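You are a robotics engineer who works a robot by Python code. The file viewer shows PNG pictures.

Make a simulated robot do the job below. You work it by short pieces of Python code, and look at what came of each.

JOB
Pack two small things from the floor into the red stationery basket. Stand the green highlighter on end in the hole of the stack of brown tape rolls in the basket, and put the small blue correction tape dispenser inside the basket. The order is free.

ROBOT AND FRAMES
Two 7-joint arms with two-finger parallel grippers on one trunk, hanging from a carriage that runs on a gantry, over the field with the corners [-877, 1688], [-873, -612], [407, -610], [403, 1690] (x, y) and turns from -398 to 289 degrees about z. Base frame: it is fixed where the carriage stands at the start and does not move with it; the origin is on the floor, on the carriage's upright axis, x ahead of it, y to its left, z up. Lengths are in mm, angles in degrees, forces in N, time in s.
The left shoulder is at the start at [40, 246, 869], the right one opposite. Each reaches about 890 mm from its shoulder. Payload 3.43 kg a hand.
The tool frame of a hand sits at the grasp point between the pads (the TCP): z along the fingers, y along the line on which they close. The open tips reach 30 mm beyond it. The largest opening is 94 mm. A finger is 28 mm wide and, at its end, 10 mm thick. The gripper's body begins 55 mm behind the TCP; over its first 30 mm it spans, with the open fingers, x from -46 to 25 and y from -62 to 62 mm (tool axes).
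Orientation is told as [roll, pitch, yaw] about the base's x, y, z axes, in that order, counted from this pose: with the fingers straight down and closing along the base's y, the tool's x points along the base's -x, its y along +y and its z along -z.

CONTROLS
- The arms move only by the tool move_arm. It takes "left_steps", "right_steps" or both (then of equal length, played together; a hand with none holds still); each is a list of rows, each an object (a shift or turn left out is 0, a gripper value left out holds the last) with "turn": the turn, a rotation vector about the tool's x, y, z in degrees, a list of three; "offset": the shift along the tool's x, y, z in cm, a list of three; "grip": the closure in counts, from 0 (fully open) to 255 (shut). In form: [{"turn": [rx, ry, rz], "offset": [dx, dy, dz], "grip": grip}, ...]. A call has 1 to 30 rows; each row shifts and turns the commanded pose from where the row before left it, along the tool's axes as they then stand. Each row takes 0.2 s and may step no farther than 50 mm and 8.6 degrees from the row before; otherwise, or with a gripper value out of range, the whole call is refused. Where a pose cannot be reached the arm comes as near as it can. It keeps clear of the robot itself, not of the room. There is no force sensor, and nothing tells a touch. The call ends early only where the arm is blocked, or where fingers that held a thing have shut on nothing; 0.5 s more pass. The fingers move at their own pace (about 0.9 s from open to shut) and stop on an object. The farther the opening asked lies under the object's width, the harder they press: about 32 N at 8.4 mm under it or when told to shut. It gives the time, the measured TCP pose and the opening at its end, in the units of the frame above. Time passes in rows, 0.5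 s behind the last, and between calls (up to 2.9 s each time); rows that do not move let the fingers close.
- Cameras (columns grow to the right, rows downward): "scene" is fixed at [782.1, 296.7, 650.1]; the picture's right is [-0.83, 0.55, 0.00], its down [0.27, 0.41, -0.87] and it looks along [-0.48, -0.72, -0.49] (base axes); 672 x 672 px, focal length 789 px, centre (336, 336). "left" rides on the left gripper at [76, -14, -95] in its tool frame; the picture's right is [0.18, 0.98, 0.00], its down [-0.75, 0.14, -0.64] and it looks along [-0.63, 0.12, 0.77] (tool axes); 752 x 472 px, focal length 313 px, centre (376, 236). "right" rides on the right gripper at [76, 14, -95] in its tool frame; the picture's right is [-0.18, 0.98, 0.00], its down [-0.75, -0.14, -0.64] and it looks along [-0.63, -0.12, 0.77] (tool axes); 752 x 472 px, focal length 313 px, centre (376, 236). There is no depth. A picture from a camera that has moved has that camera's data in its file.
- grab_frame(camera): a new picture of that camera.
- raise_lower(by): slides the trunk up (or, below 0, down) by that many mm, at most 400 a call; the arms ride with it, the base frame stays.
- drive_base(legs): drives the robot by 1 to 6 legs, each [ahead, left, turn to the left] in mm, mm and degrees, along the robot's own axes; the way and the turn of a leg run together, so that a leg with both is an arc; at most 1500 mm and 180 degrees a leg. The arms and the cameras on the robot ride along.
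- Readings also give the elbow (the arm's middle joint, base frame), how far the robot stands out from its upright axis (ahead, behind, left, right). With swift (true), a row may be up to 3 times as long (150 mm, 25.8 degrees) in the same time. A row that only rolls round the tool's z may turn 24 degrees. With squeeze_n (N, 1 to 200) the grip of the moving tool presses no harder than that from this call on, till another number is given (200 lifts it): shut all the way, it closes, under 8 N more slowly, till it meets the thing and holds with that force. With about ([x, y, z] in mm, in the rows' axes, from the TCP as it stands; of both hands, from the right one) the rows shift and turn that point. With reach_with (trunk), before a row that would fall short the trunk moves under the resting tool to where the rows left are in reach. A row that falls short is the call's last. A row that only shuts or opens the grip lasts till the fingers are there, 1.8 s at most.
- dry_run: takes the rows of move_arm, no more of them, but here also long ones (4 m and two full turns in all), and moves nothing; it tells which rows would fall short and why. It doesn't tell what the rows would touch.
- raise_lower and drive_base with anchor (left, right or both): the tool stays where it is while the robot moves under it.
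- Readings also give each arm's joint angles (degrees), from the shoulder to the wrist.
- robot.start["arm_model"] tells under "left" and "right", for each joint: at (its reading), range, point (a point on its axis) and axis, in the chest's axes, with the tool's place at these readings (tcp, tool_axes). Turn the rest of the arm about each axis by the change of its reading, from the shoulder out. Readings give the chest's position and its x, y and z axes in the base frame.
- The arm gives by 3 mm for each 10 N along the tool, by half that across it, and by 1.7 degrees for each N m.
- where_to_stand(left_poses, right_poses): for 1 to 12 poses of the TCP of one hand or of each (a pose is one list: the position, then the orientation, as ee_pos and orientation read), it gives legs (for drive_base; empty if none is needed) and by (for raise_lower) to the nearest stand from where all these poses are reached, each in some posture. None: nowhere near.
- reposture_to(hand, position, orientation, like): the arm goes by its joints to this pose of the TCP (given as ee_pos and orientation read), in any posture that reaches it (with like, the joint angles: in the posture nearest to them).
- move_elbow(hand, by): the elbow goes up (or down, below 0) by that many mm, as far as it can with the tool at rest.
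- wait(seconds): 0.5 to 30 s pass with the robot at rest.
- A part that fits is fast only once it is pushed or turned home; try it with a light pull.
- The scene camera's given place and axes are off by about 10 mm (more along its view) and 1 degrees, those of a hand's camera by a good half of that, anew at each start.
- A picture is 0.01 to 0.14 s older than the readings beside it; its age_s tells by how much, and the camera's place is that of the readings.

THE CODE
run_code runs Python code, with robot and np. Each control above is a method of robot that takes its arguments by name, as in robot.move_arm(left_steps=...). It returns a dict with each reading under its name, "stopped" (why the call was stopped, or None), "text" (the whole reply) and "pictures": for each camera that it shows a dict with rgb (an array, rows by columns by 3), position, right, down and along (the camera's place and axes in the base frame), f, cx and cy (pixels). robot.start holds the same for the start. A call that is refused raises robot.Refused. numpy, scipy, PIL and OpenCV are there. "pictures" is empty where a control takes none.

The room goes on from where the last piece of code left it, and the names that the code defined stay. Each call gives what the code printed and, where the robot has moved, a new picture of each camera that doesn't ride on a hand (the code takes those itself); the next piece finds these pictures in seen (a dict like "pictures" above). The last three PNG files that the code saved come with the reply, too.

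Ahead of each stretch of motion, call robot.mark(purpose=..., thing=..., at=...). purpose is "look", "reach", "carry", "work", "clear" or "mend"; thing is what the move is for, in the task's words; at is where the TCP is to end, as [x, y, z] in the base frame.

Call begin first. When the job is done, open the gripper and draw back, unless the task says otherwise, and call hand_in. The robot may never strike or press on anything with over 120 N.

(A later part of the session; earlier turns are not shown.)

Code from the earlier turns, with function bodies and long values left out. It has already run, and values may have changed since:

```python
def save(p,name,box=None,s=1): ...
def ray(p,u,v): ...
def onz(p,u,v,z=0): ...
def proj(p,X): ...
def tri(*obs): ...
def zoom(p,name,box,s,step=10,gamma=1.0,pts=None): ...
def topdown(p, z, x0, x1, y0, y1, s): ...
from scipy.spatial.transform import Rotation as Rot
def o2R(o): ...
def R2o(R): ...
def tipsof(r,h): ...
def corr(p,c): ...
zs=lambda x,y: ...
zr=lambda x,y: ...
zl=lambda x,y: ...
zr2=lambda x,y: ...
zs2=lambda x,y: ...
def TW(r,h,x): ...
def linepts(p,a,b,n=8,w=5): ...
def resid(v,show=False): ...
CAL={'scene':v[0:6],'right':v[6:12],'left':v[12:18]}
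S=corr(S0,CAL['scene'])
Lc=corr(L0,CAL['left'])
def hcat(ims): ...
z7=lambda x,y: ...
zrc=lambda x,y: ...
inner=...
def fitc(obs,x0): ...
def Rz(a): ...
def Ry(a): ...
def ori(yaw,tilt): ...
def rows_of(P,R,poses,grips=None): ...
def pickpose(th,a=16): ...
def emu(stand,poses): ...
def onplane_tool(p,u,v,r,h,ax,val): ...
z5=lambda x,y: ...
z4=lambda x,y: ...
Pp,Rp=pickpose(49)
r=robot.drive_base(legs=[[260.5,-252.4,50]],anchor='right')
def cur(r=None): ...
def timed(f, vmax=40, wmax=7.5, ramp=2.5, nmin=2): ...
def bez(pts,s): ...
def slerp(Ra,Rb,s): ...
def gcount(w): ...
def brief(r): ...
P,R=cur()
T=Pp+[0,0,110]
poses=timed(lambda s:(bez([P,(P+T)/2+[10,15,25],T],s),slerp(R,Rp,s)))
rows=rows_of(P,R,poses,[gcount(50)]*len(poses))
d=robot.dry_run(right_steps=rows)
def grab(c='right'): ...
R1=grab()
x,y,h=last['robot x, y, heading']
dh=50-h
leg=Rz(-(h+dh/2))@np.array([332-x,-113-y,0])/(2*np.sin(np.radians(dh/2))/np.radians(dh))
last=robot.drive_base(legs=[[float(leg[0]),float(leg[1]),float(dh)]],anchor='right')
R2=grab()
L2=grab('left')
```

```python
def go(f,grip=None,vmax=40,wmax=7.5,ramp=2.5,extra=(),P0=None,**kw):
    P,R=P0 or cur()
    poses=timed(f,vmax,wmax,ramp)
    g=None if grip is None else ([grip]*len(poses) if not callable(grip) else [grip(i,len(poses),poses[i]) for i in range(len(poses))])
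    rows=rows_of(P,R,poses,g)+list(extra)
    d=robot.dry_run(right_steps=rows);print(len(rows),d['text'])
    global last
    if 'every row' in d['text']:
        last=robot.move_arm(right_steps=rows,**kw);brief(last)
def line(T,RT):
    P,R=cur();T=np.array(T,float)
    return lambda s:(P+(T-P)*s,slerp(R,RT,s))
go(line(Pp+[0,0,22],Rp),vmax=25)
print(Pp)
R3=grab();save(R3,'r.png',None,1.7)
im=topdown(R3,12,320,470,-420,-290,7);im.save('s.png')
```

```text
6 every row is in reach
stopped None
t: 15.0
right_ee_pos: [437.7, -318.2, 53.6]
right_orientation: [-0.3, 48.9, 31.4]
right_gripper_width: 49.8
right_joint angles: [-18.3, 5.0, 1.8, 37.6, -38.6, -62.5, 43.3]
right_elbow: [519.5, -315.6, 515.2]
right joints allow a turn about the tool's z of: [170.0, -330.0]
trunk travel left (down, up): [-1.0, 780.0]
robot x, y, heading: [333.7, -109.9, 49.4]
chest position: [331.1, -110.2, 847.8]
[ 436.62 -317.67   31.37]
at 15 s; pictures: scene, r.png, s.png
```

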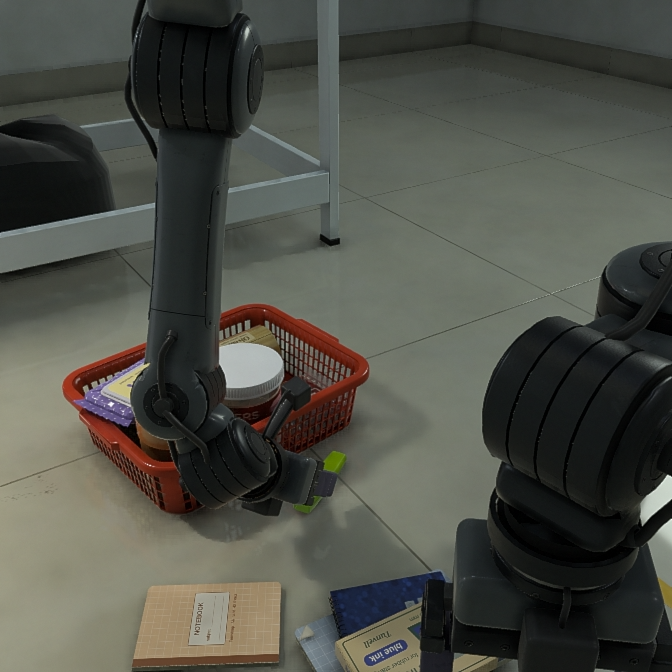

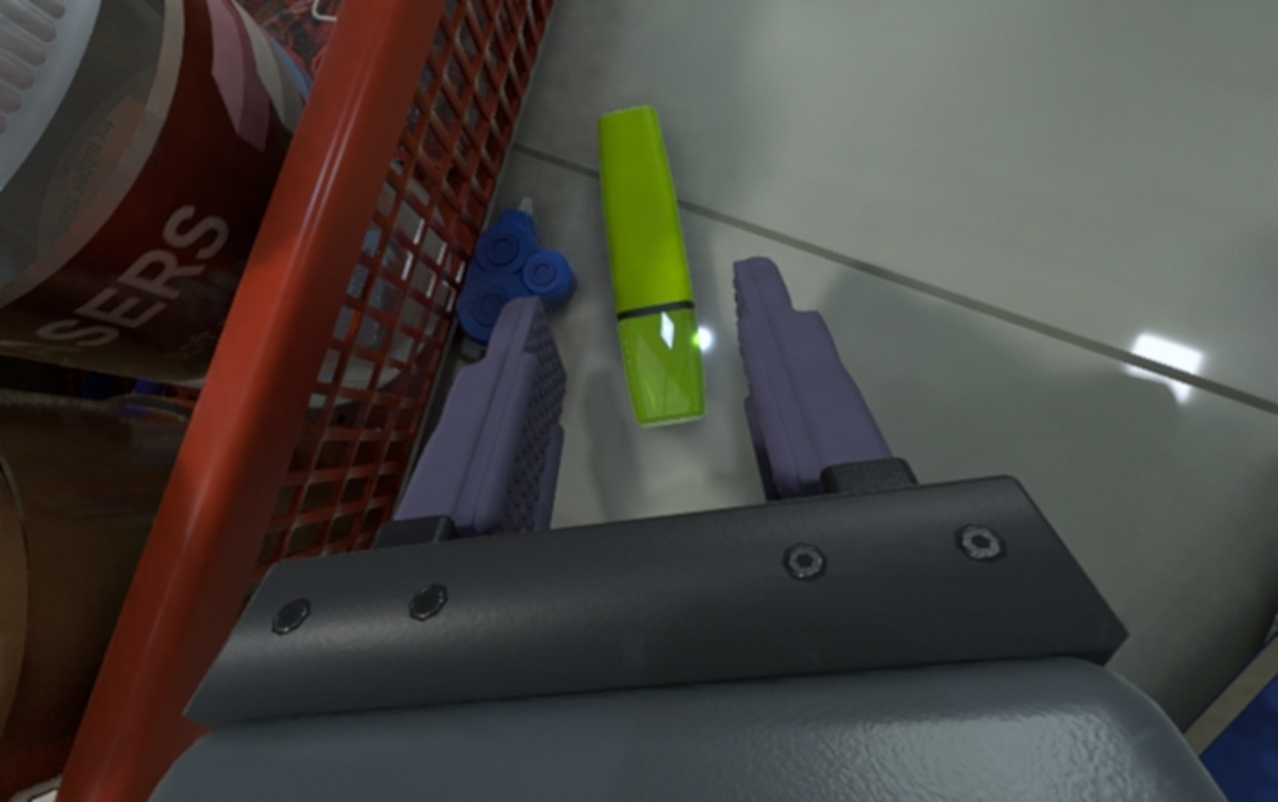

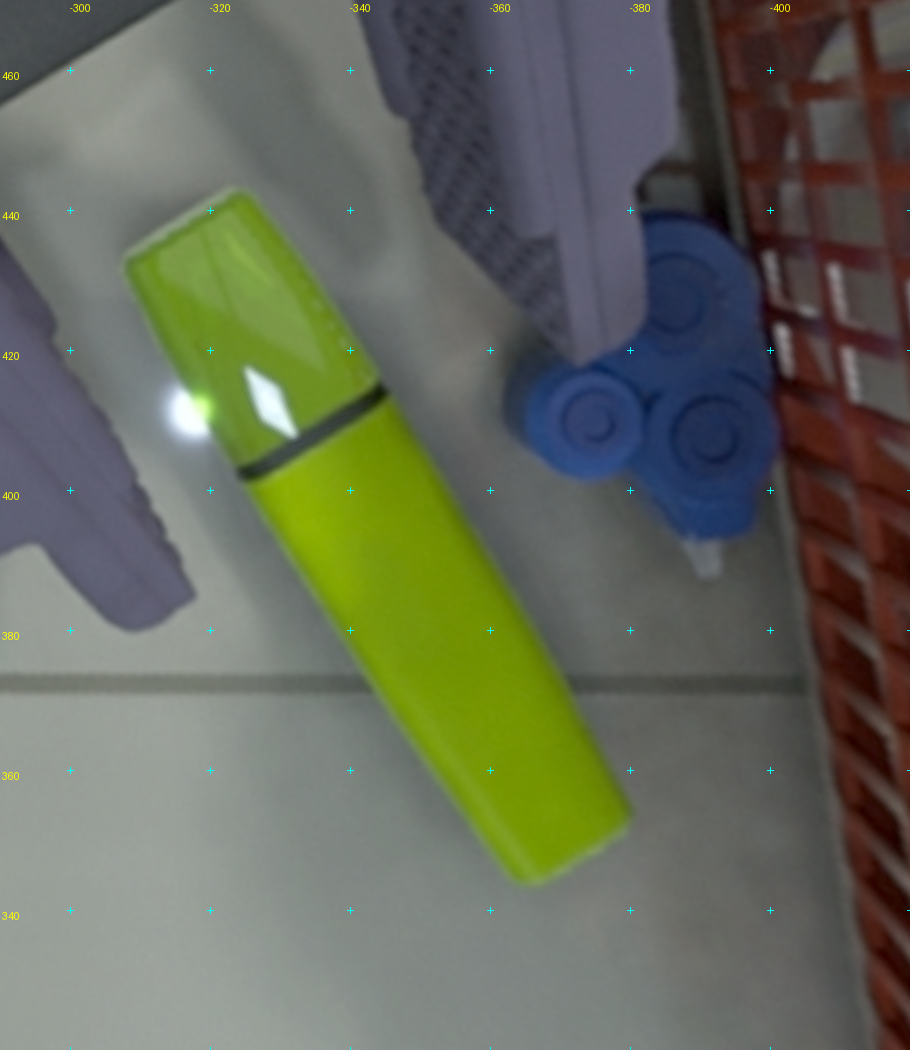

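```python
capend=np.array([437.5,-316.2,0])
Pp,Rp=pickpose(49,13)
Rp=ori(32.1,49)
robot.mark(purpose='reach',thing='green highlighter',at=[float(x) for x in Pp])
go(line(Pp,Rp),vmax=12,ramp=2,extra=[{'grip':255}],squeeze_n=25)
print(Pp)
R4=grab();save(R4,'r.png',None,1.7)
GP=cur()
```

```text
4 every row is in reach
stopped None
t: 17.1
right_ee_pos: [438.0, -315.5, 32.2]
right_orientation: [0.5, 49.3, 32.7]
right_gripper_width: 25.0
right_joint angles: [-9.6, 4.2, 0.5, 20.4, -29.8, -55.7, 33.6]
right_elbow: [547.3, -275.4, 507.9]
right joints allow a turn about the tool's z of: [210.0, -210.0]
trunk travel left (down, up): [-1.0, 780.0]
robot x, y, heading: [333.7, -109.9, 49.4]
chest position: [331.1, -110.1, 847.8]
[ 438.17 -315.79   31.37]
at 17 s; pictures: scene, r.png
```

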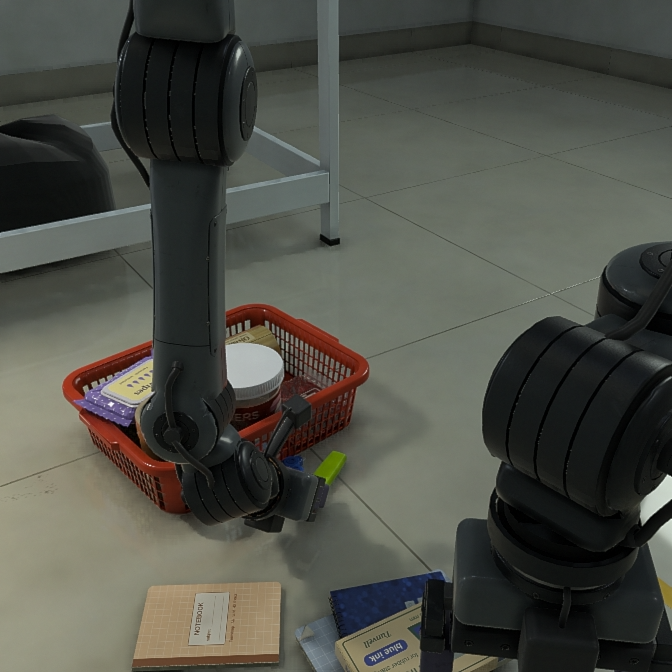

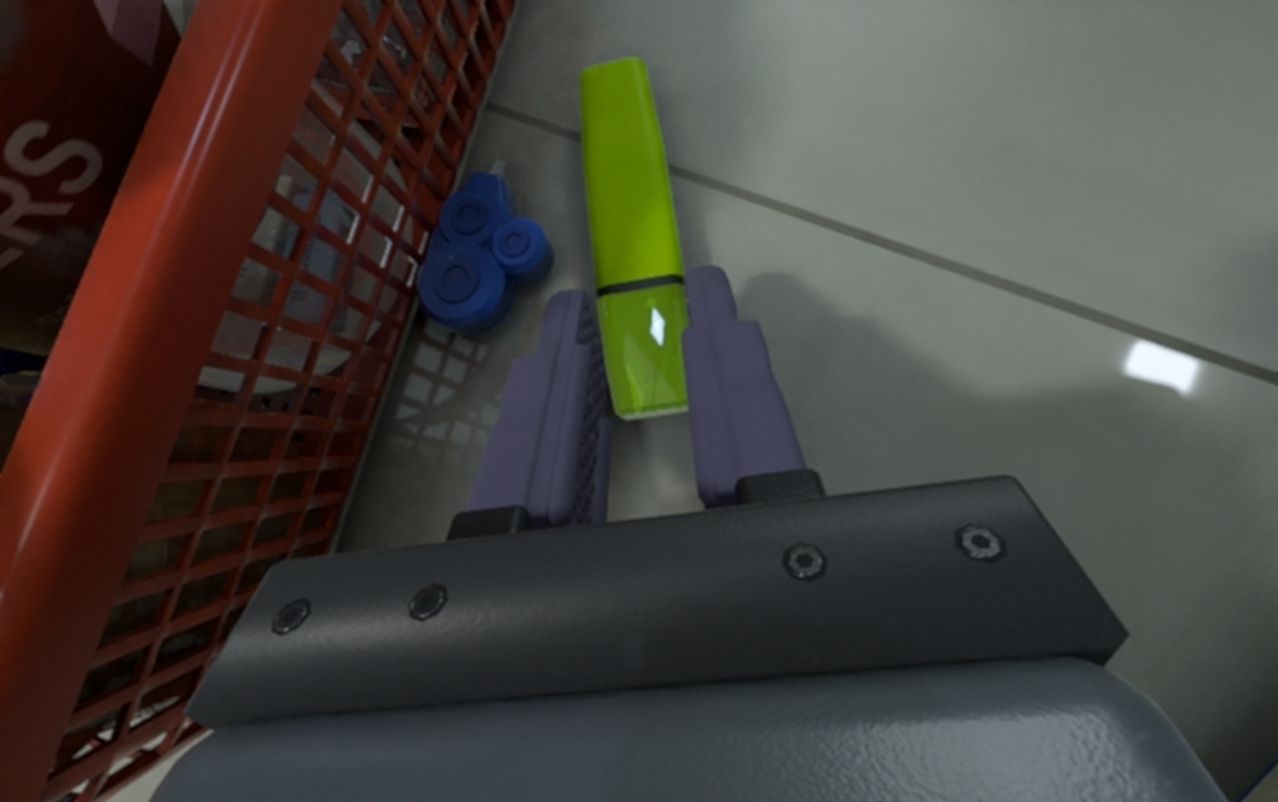

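```python
zoom(R2,'r.png',(20,230,270,460),5,gamma=0.6)
zoom(R1,'l.png',(20,230,270,460),5,gamma=0.6)
zoom(R4,'s.png',(230,70,350,210),8,gamma=0.55)
```

```text
at 17 s; pictures: r.png, l.png, s.png
```

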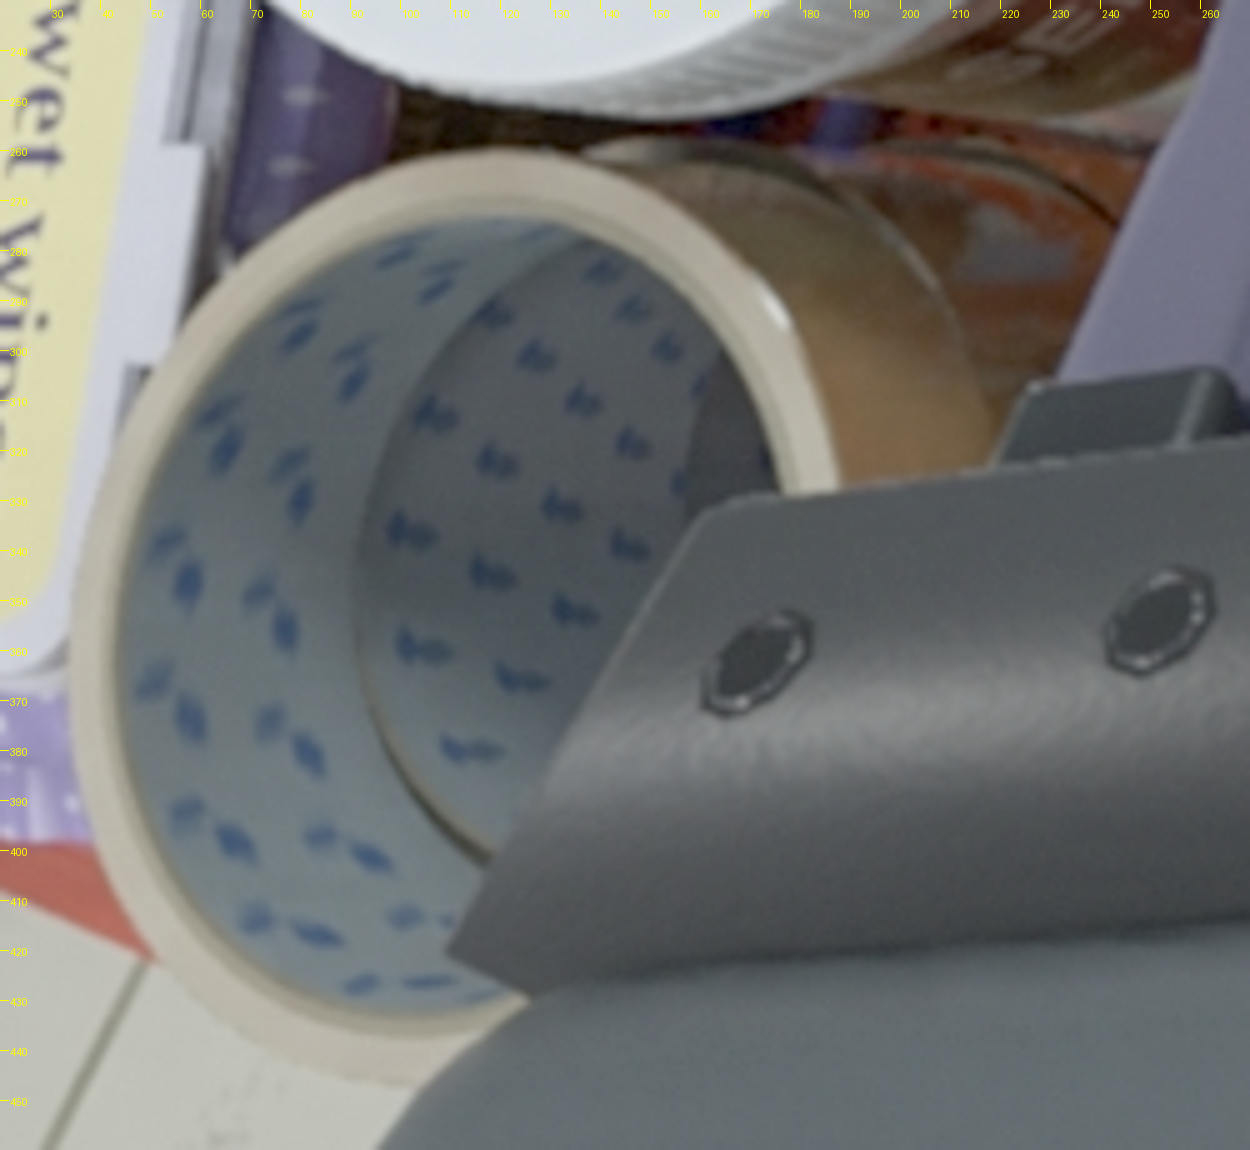

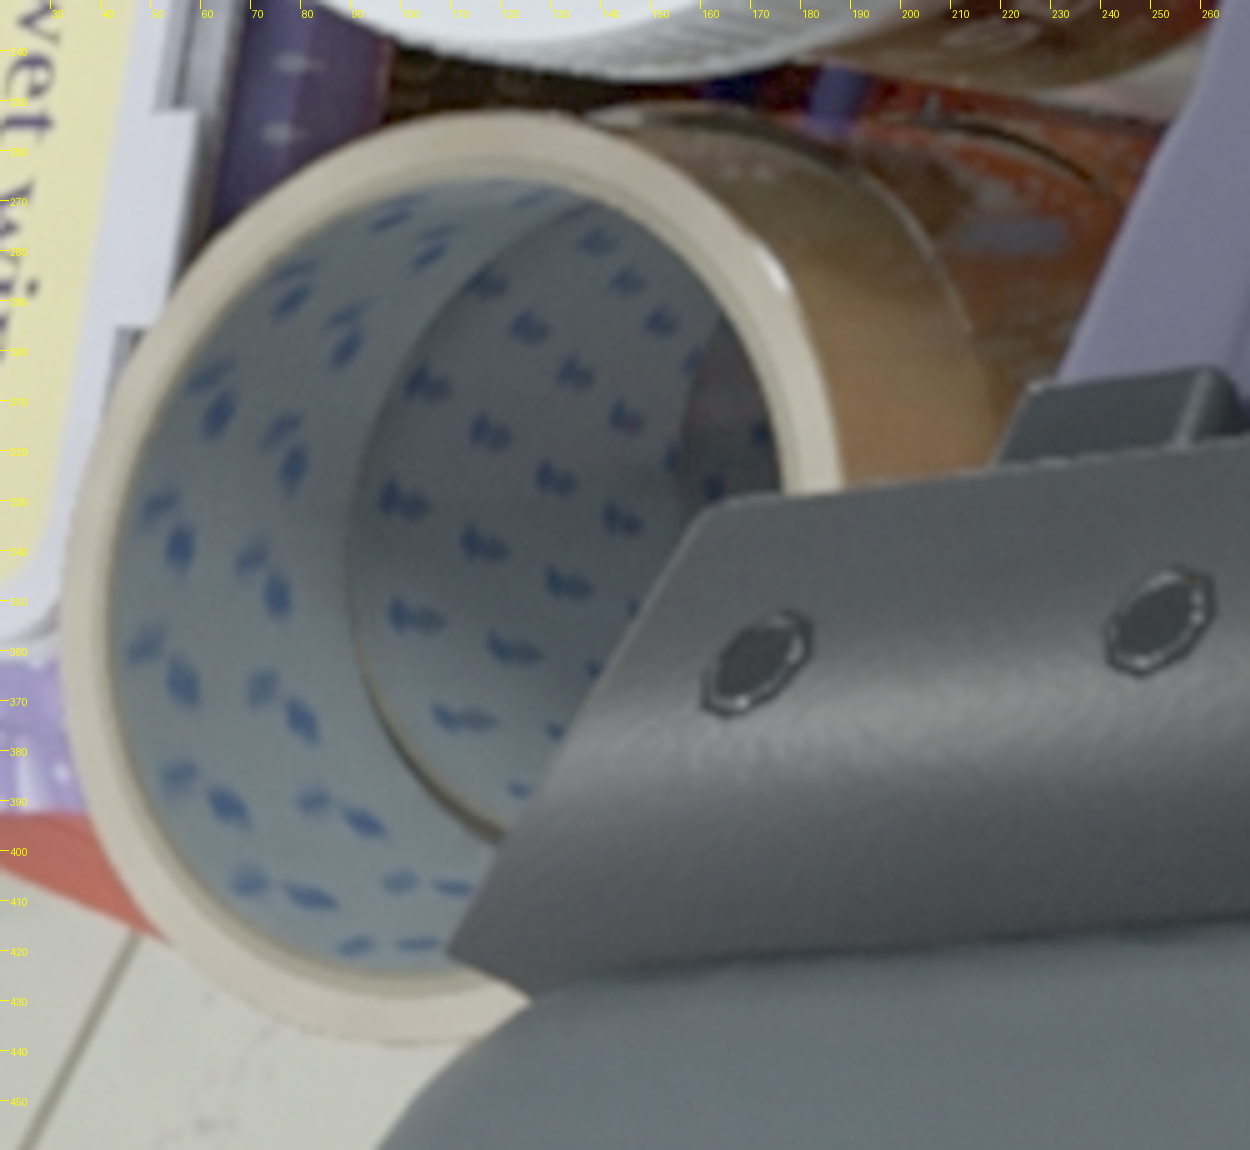

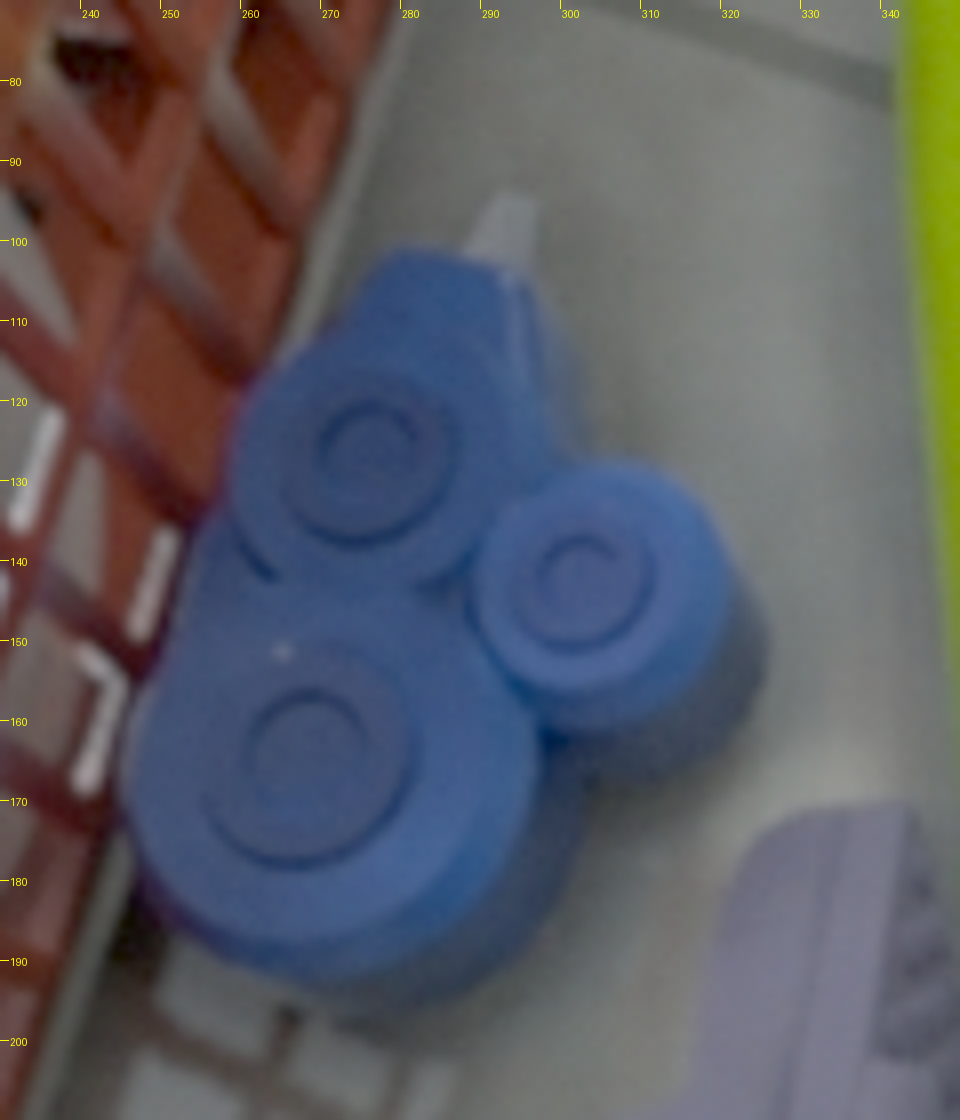

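```python
a2=lambda x,y:(R2,20+x/5,230+y/5); a1=lambda x,y:(R1,20+x/5,230+y/5)
in2=[a2(117,650),a2(160,480),a2(280,300),a2(400,232),a2(500,215),a2(620,252),a2(725,350),a2(780,490),a2(160,860),a2(280,980),a2(410,1012)]
in1=[a1(110,620),a1(160,440),a1(280,262),a1(490,179),a1(620,212),a1(725,315),a1(782,490),a1(160,830),a1(280,945),a1(400,972)]
print(fitc(inner+in2,[550,-430,110,38]));print(fitc(inner+in1,[550,-430,110,38])[0]);print(fitc(inner+in1+in2,[550,-430,110,38])[0])
print('rim',tri((R4,230+370/8,70+450/8),(S,290.8,460.7),(Lc,20.3,85)),tri((R4,230+310/8,70+755/8),(S,279.3,468.7),(Lc,35,103)),tri((R4,230+582/8,70+575/8),(S,295.8,468.7),(Lc,38,90)))
print('tip',onz(R4,230+517/8,70+193/8,6),onz(R4,230+517/8,70+193/8,9))
print('wall',onz(R4,230+395/8,70,0),onz(R4,230+25/8,70+1110/8,0))
# highlighter in the tool frame
Pg,Rg=GP
tail=onz(R4,611/1.7,62/1.7,11);cap=onz(R4,653/1.7,414/1.7,10);print(tail,cap)
tail[2]=cap[2]=7
tailT=Rg.T@(tail-Pg);capT=Rg.T@(cap-Pg);print(tailT,capT,np.linalg.norm(tailT-capT))
def boxpts(x,y,z,step=2.):
    g=[np.linspace(a,b,max(2,int(abs(b-a)/step)+1)) for a,b in(x,y,z)]
    X=np.stack(np.meshgrid(*g,indexing='ij'),-1)
    m=np.zeros(X.shape[:3],bool);m[[0,-1]]=True;m[:,[0,-1]]=True;m[:,:,[0,-1]]=True
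    return X[m]
def fingers(w):
    o=[]
    for s in(-1,1):
        o+=[boxpts((-14,14),(s*w/2,s*(w/2+9.5)),(0,30)),boxpts((-15.5,15.5),(s*w/2,s*(w/2+14.5)),(-50,1.5)),boxpts((-17,17),(s*w/2,s*(w/2+4)),(-45,10))]
    return np.concatenate(o)
HC=np.array([540.5,-426.3]);HZ=123.5;HR=37.8
def holeclear(X):
    rr=np.linalg.norm(X[:,:2]-HC,axis=1);dz=np.maximum(X[:,2]-HZ,0)
    return np.where(dz>0,np.hypot(dz,np.maximum(0,np.maximum(HR-rr,rr-46))),HR-rr).min()
for phi in(20,23,26,29,32,35):
  for zt in (5,9,13):
    R=ori(-80,-phi);Fg=fingers(29)@R.T;u=Rz(-80)[:,0]
    best=max((holeclear(Fg+np.array([*HC,zt])+u*s-R@tailT),s) for s in np.arange(-25,20,.5))
    c=np.array([*HC,zt])+u*best[1]+R@(capT-tailT)
    print(phi,zt,np.round(best,1),'cap along',round((c[:2]-HC)@u[:2],1),round(c[2],1))
```

```text
(array([ 539.87, -426.57,  122.23,   37.57]), array([ 1.4 ,  1.31,  0.19, -1.19, -1.38, -0.04, -0.15,  0.35,  0.98,
        0.25,  0.27, -1.37, -0.52,  0.83,  0.31, -1.1 , -0.34, -0.99,
        0.11,  0.25,  0.62,  0.39,  0.64,  0.77, -0.19, -0.66, -0.75]))
[ 539.36 -425.83  121.58   37.22]
[ 539.41 -425.96  121.75   37.39]
rim (array([ 409.1, -389.7,   13.8]), [1.1, 1.1, 0.0]) (array([ 428.2, -385.3,   12.1]), [1.3, 1.4, 0.1]) (array([ 411.5, -373.1,   13.6]), [1.1, 1.1, 0.2])
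tip [ 386.03 -393.3     6.  ] [ 387.36 -391.21    9.  ]
wall [ 373.12 -412.99    0.  ] [ 454.9  -399.29    0.  ]
[ 347.63 -371.63   11.  ] [ 439.79 -315.29   10.  ]
[50.26  0.75 97.09] [-20.16  -0.93  15.2 ] 108.01915619024219
20 5 [  2.7 -12.5] cap along 25.7 106.0
20 9 [  3. -13.] cap along 25.2 110.0
20 13 [  3.4 -14. ] cap along 24.2 114.0
23 5 [ 2. -7.] cap along 25.8 107.9
23 9 [ 2.5 -8. ] cap along 24.8 111.9
23 13 [ 3.  -8.5] cap along 24.3 115.9
26 5 [ 1.5 -2. ] cap along 25.4 109.5
26 9 [ 2.  -2.5] cap along 24.9 113.5
26 13 [ 2.7 -3.5] cap along 23.9 117.5
29 5 [0.7 4. ] cap along 25.9 110.8
29 9 [1.4 3. ] cap along 24.9 114.8
29 13 [2.1 2. ] cap along 23.9 118.8
32 5 [0.1 9. ] cap along 25.3 111.8
32 9 [0.8 8.5] cap along 24.8 115.8
32 13 [1.6 7.5] cap along 23.8 119.8
35 5 [-1.1 15.5] cap along 26.2 112.5
35 9 [ 0.2 14. ] cap along 24.7 116.5
35 13 [ 1. 13.] cap along 23.7 120.5
at 17 s; pictures: none, as the robot has not moved
```

```python
HC=np.array([539.8,-426.2]);HZ=122.3;HR=37.6
tB=np.array([np.cos(np.radians(8.6)),np.sin(np.radians(8.6)),0]);nB=np.array([-tB[1],tB[0],0]);oB=np.array([550,-388,0.])
def handpts(w):
    return np.concatenate([fingers(w),boxpts((-25,25),(-50,50),(-105,-55),4),boxpts((-46,-25),(-16,16),(-97,-59),3),boxpts((-17,17),(-w/2-16,w/2+16),(-70,-45),4),
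      boxpts((66,110),(-4,34),(-130,-86),4),boxpts((-42,42),(-42,42),(-150,-105),6),boxpts((-52,52),(-52,52),(-240,-150),8)])
def cyl(X,c,r,h):
    a=np.linalg.norm(X[:,:2]-c,axis=1)-r;b=X[:,2]-h
    return (np.hypot(np.maximum(a,0),np.maximum(b,0))+np.minimum(np.maximum(a,b),0)).min()
def outside(X):
    d=(X-oB)@nB;z=X[:,2]
    rim=np.hypot(np.maximum(d-24,0),np.maximum(np.maximum(z-99,80-z),0)).min()
    wall=np.hypot(np.maximum(d-0.12*np.minimum(z,99),0),np.maximum(z-99,0)).min()
    return np.round([z.min(),rim,wall,cyl(X,[430,-448],52,150),cyl(X,HC,46,HZ)],1)
Rpl=ori(-80,-25);u=Rz(-80)[:,0]
Ppl=np.array([*HC,8])+u*-4-Rpl@tailT
Ppre=Ppl+[0,0,135]
P,R=cur()
sm=lambda s:s*s*(3-2*s)
def fcarry(s): return bez([P,P+[0,10,190],Ppre+[-25,75,25],Ppre],s),slerp(R,Rpl,sm(np.clip((s-0.02)/0.95,0,1)))
poses=timed(fcarry,vmax=30,wmax=8)
hp=handpts(25);hl=np.linspace(tailT,capT,20)
for Pq,Rq in poses: print(Pq.round(0),outside(hp@Rq.T+Pq),outside(hl@Rq.T+Pq))
print(robot.dry_run(right_steps=rows_of(P,R,poses))['text'],len(poses),Ppl)
```

```text
[ 438. -315.   44.] [13.8 29.1 41.3 45.7 52.1] [ 18.9  65.3  44.7  56.6 103.7]
[ 439. -314.   68.] [37.6 35.7 47.1 46.5 52.4] [ 42.1  45.1  43.4  57.3 103.4]
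[ 441. -314.   98.] [66.3 33.1 46.5 46.9 52.4] [ 69.3  29.9  43.6  58.6 100.7]
[ 446. -316.  127.] [94.  35.4 47.3 46.7 56.1] [93.6 33.1 45.8 59.8 95. ]
[ 450. -318.  151.] [115.7  39.9  50.1  45.9  67.4] [110.7  40.1  51.8  60.2  87.8]
[ 455. -321.  169.] [132.3  51.   58.4  45.6  71.2] [121.8  48.4  59.4  59.8  83.4]
[ 460. -324.  183.] [146.   63.   68.3  46.1  72. ] [129.5  55.3  65.8  58.8  82.1]
[ 465. -328.  196.] [157.8  74.2  78.2  47.9  75. ] [134.9  60.3  70.5  57.6  83.1]
[ 470. -332.  207.] [168.4  83.6  87.5  52.   79.2] [138.6  63.6  73.5  56.9  85.7]
[ 475. -336.  216.] [178.2  90.2  95.2  57.3  83.3] [141.3  65.2  74.8  56.3  88.5]
[ 481. -340.  225.] [187.2  95.4 100.3  63.1  85.3] [143.1  65.2  74.6  55.5  89.1]
[ 486. -345.  232.] [195.7 100.5 104.4  68.9  86.2] [144.5  63.9  72.9  54.3  87.2]
[ 491. -351.  239.] [203.2 106.2 108.8  74.3  88.2] [145.5  61.4  69.9  52.8  82.4]
[ 497. -357.  245.] [208.4 112.2 113.9  78.7  91.7] [146.5  58.   65.8  51.3  74.5]
[ 503. -364.  250.] [213.1 115.8 118.3  81.4  96.1] [147.4  54.3  60.7  50.2  63.3]
[ 510. -372.  254.] [217.5 118.7 120.1  82.9  97.8] [148.2  51.   55.5  50.   48.6]
[ 517. -382.  257.] [221.3 122.3 122.4  83.7  99.3] [149.   50.   51.2  51.2  34. ]
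[ 526. -396.  258.] [223.8 124.8 124.8  83.3 101.5] [149.   50.   50.   54.5  26.7]
[ 535. -416.  255.] [222.2 123.2 123.2  80.7  99.9] [146.1  47.1  47.1  58.8  23.8]
[ 539. -427.  252.] [219.1 120.1 120.1  78.5  96.8] [143.   44.   44.   59.9  20.7]
every row is in reach 20 [ 539.16 -426.84  117.23]
at 17 s; pictures: scene
```

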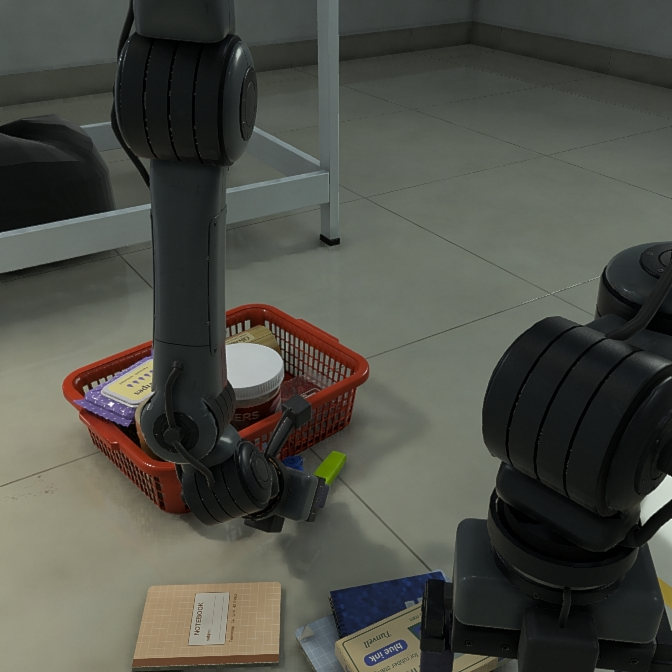

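```python
robot.mark(purpose='carry',thing='green highlighter',at=[float(x) for x in Ppl])
go(fcarry,vmax=30,wmax=8)
print(Ppre)
R5=grab();save(R5,'r.png',None,1.7)
S5=grab('scene');P,R=cur()
ring=[[HC[0]+HR*np.cos(a),HC[1]+HR*np.sin(a),HZ] for a in np.linspace(0,6.28,25)]
zoom(S5,'s.png',(90,220,330,470),4.5,gamma=0.7,pts=[P+R@tailT,P+R@capT]+ring+tipsof(last,'right'))
zoom(R5,'l.png',(230,0,520,300),3.6,gamma=0.7,pts=[P+R@tailT,P+R@capT]+ring)
```

```text
20 every row is in reach
stopped stopped in row 5 (right hand): the held thing left the tool; the commanded pose is now the measured one
t: 19.3
right_ee_pos: [447.2, -317.1, 142.8]
right_orientation: [-10.6, 41.6, 12.6]
right_gripper_width: 0.1
right_joint angles: [-30.4, 22.1, -17.0, 72.6, -68.4, -49.0, 106.4]
right_elbow: [549.1, -418.1, 558.6]
right joints allow a turn about the tool's z of: [140.0, -340.0]
trunk travel left (down, up): [-1.0, 780.0]
robot x, y, heading: [333.7, -109.9, 49.4]
chest position: [330.4, -109.2, 846.7]
stopped in row 5 (right hand): the held thing left the tool; the commanded pose is now the measured one
[ 539.16 -426.84  252.23]
at 19 s; pictures: scene, r.png, s.png, l.png
```

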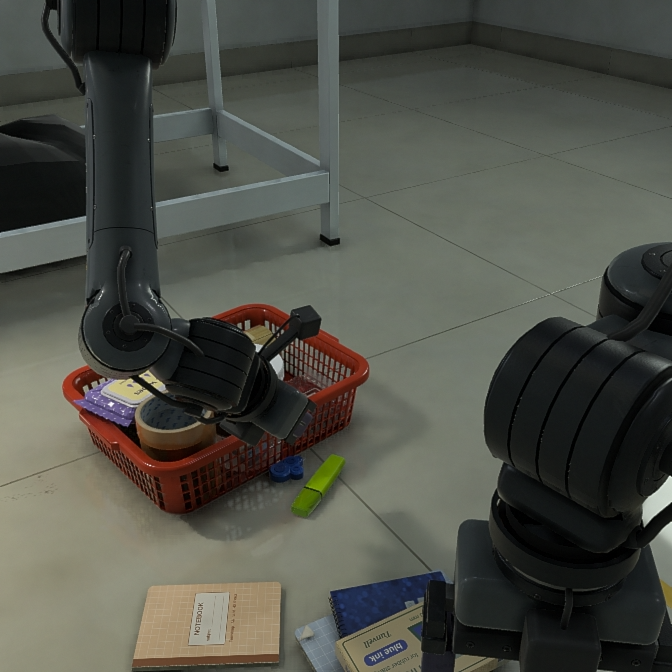

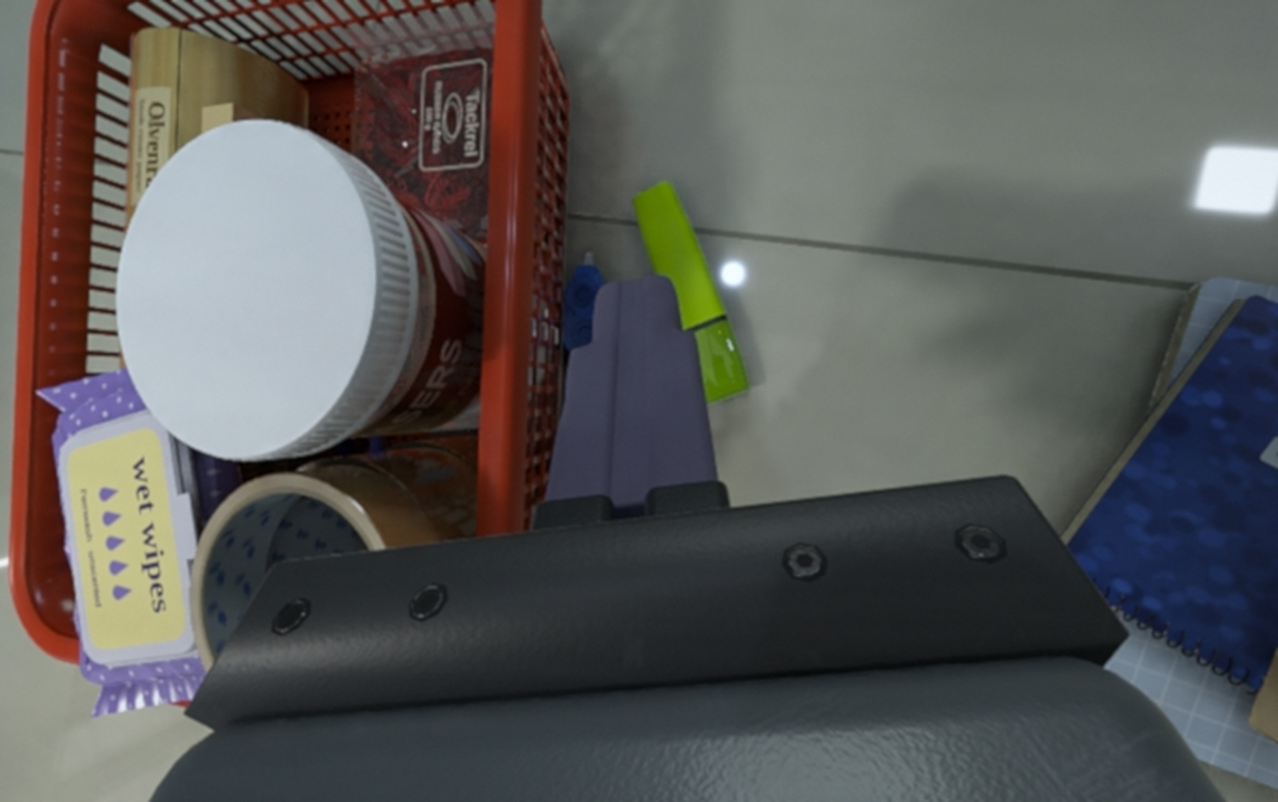

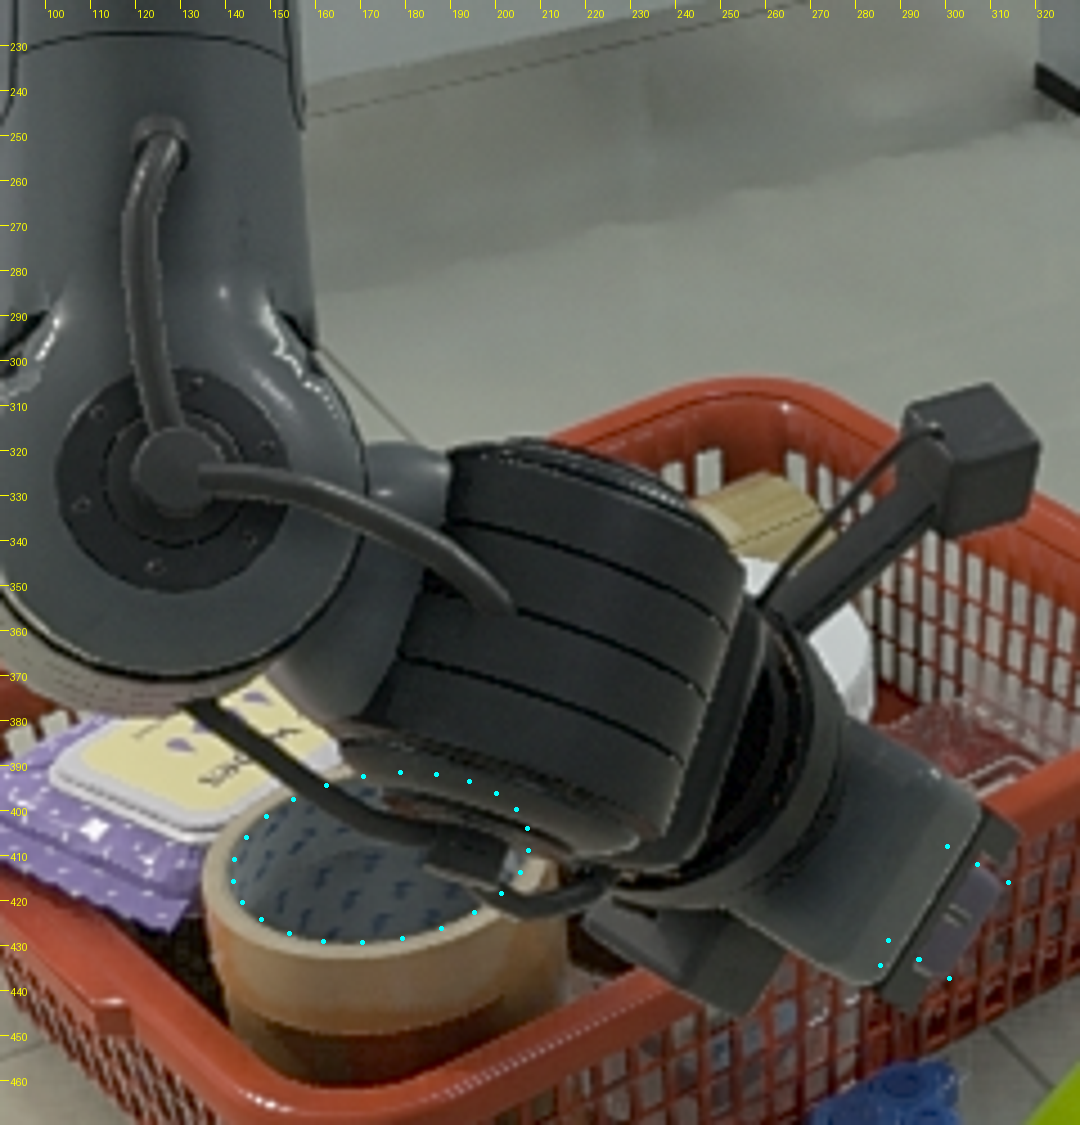

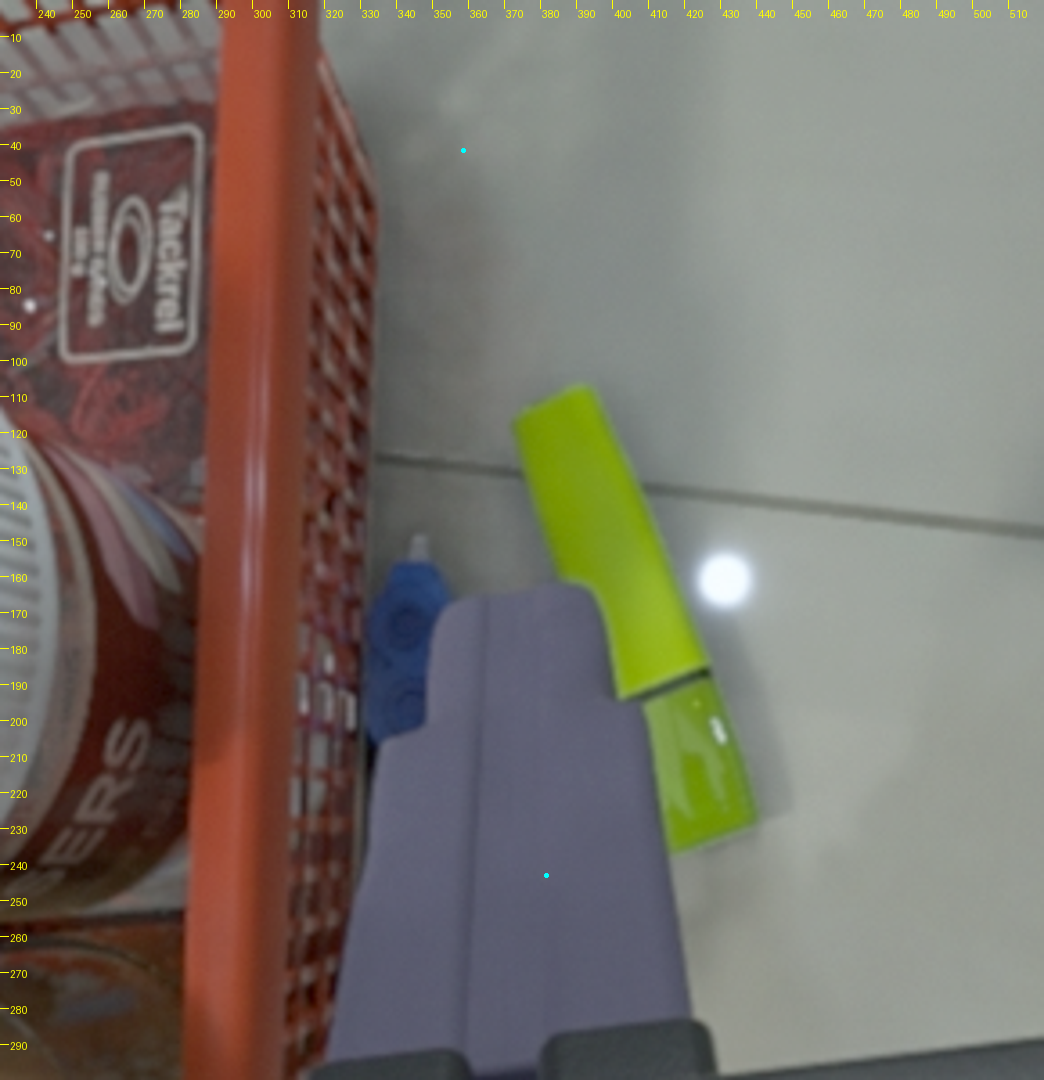

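```python
def avg(c,n=6):
    ps=[grab(c) for _ in range(n)];q=ps[0];q['rgb']=np.mean([p['rgb'] for p in ps],0).astype(np.uint8);return q
S5=avg('scene');R5=avg('right')
zoom(S5,'s.png',(255,435,365,525),10,gamma=0.7)
zoom(R5,'r.png',(340,95,470,250),7,gamma=0.7)
hcat([topdown(p,12,320,470,-420,-290,5) for p in (S,S5,R5)]).save('l.png')
```

```text
at 19 s; pictures: s.png, r.png, l.png
```

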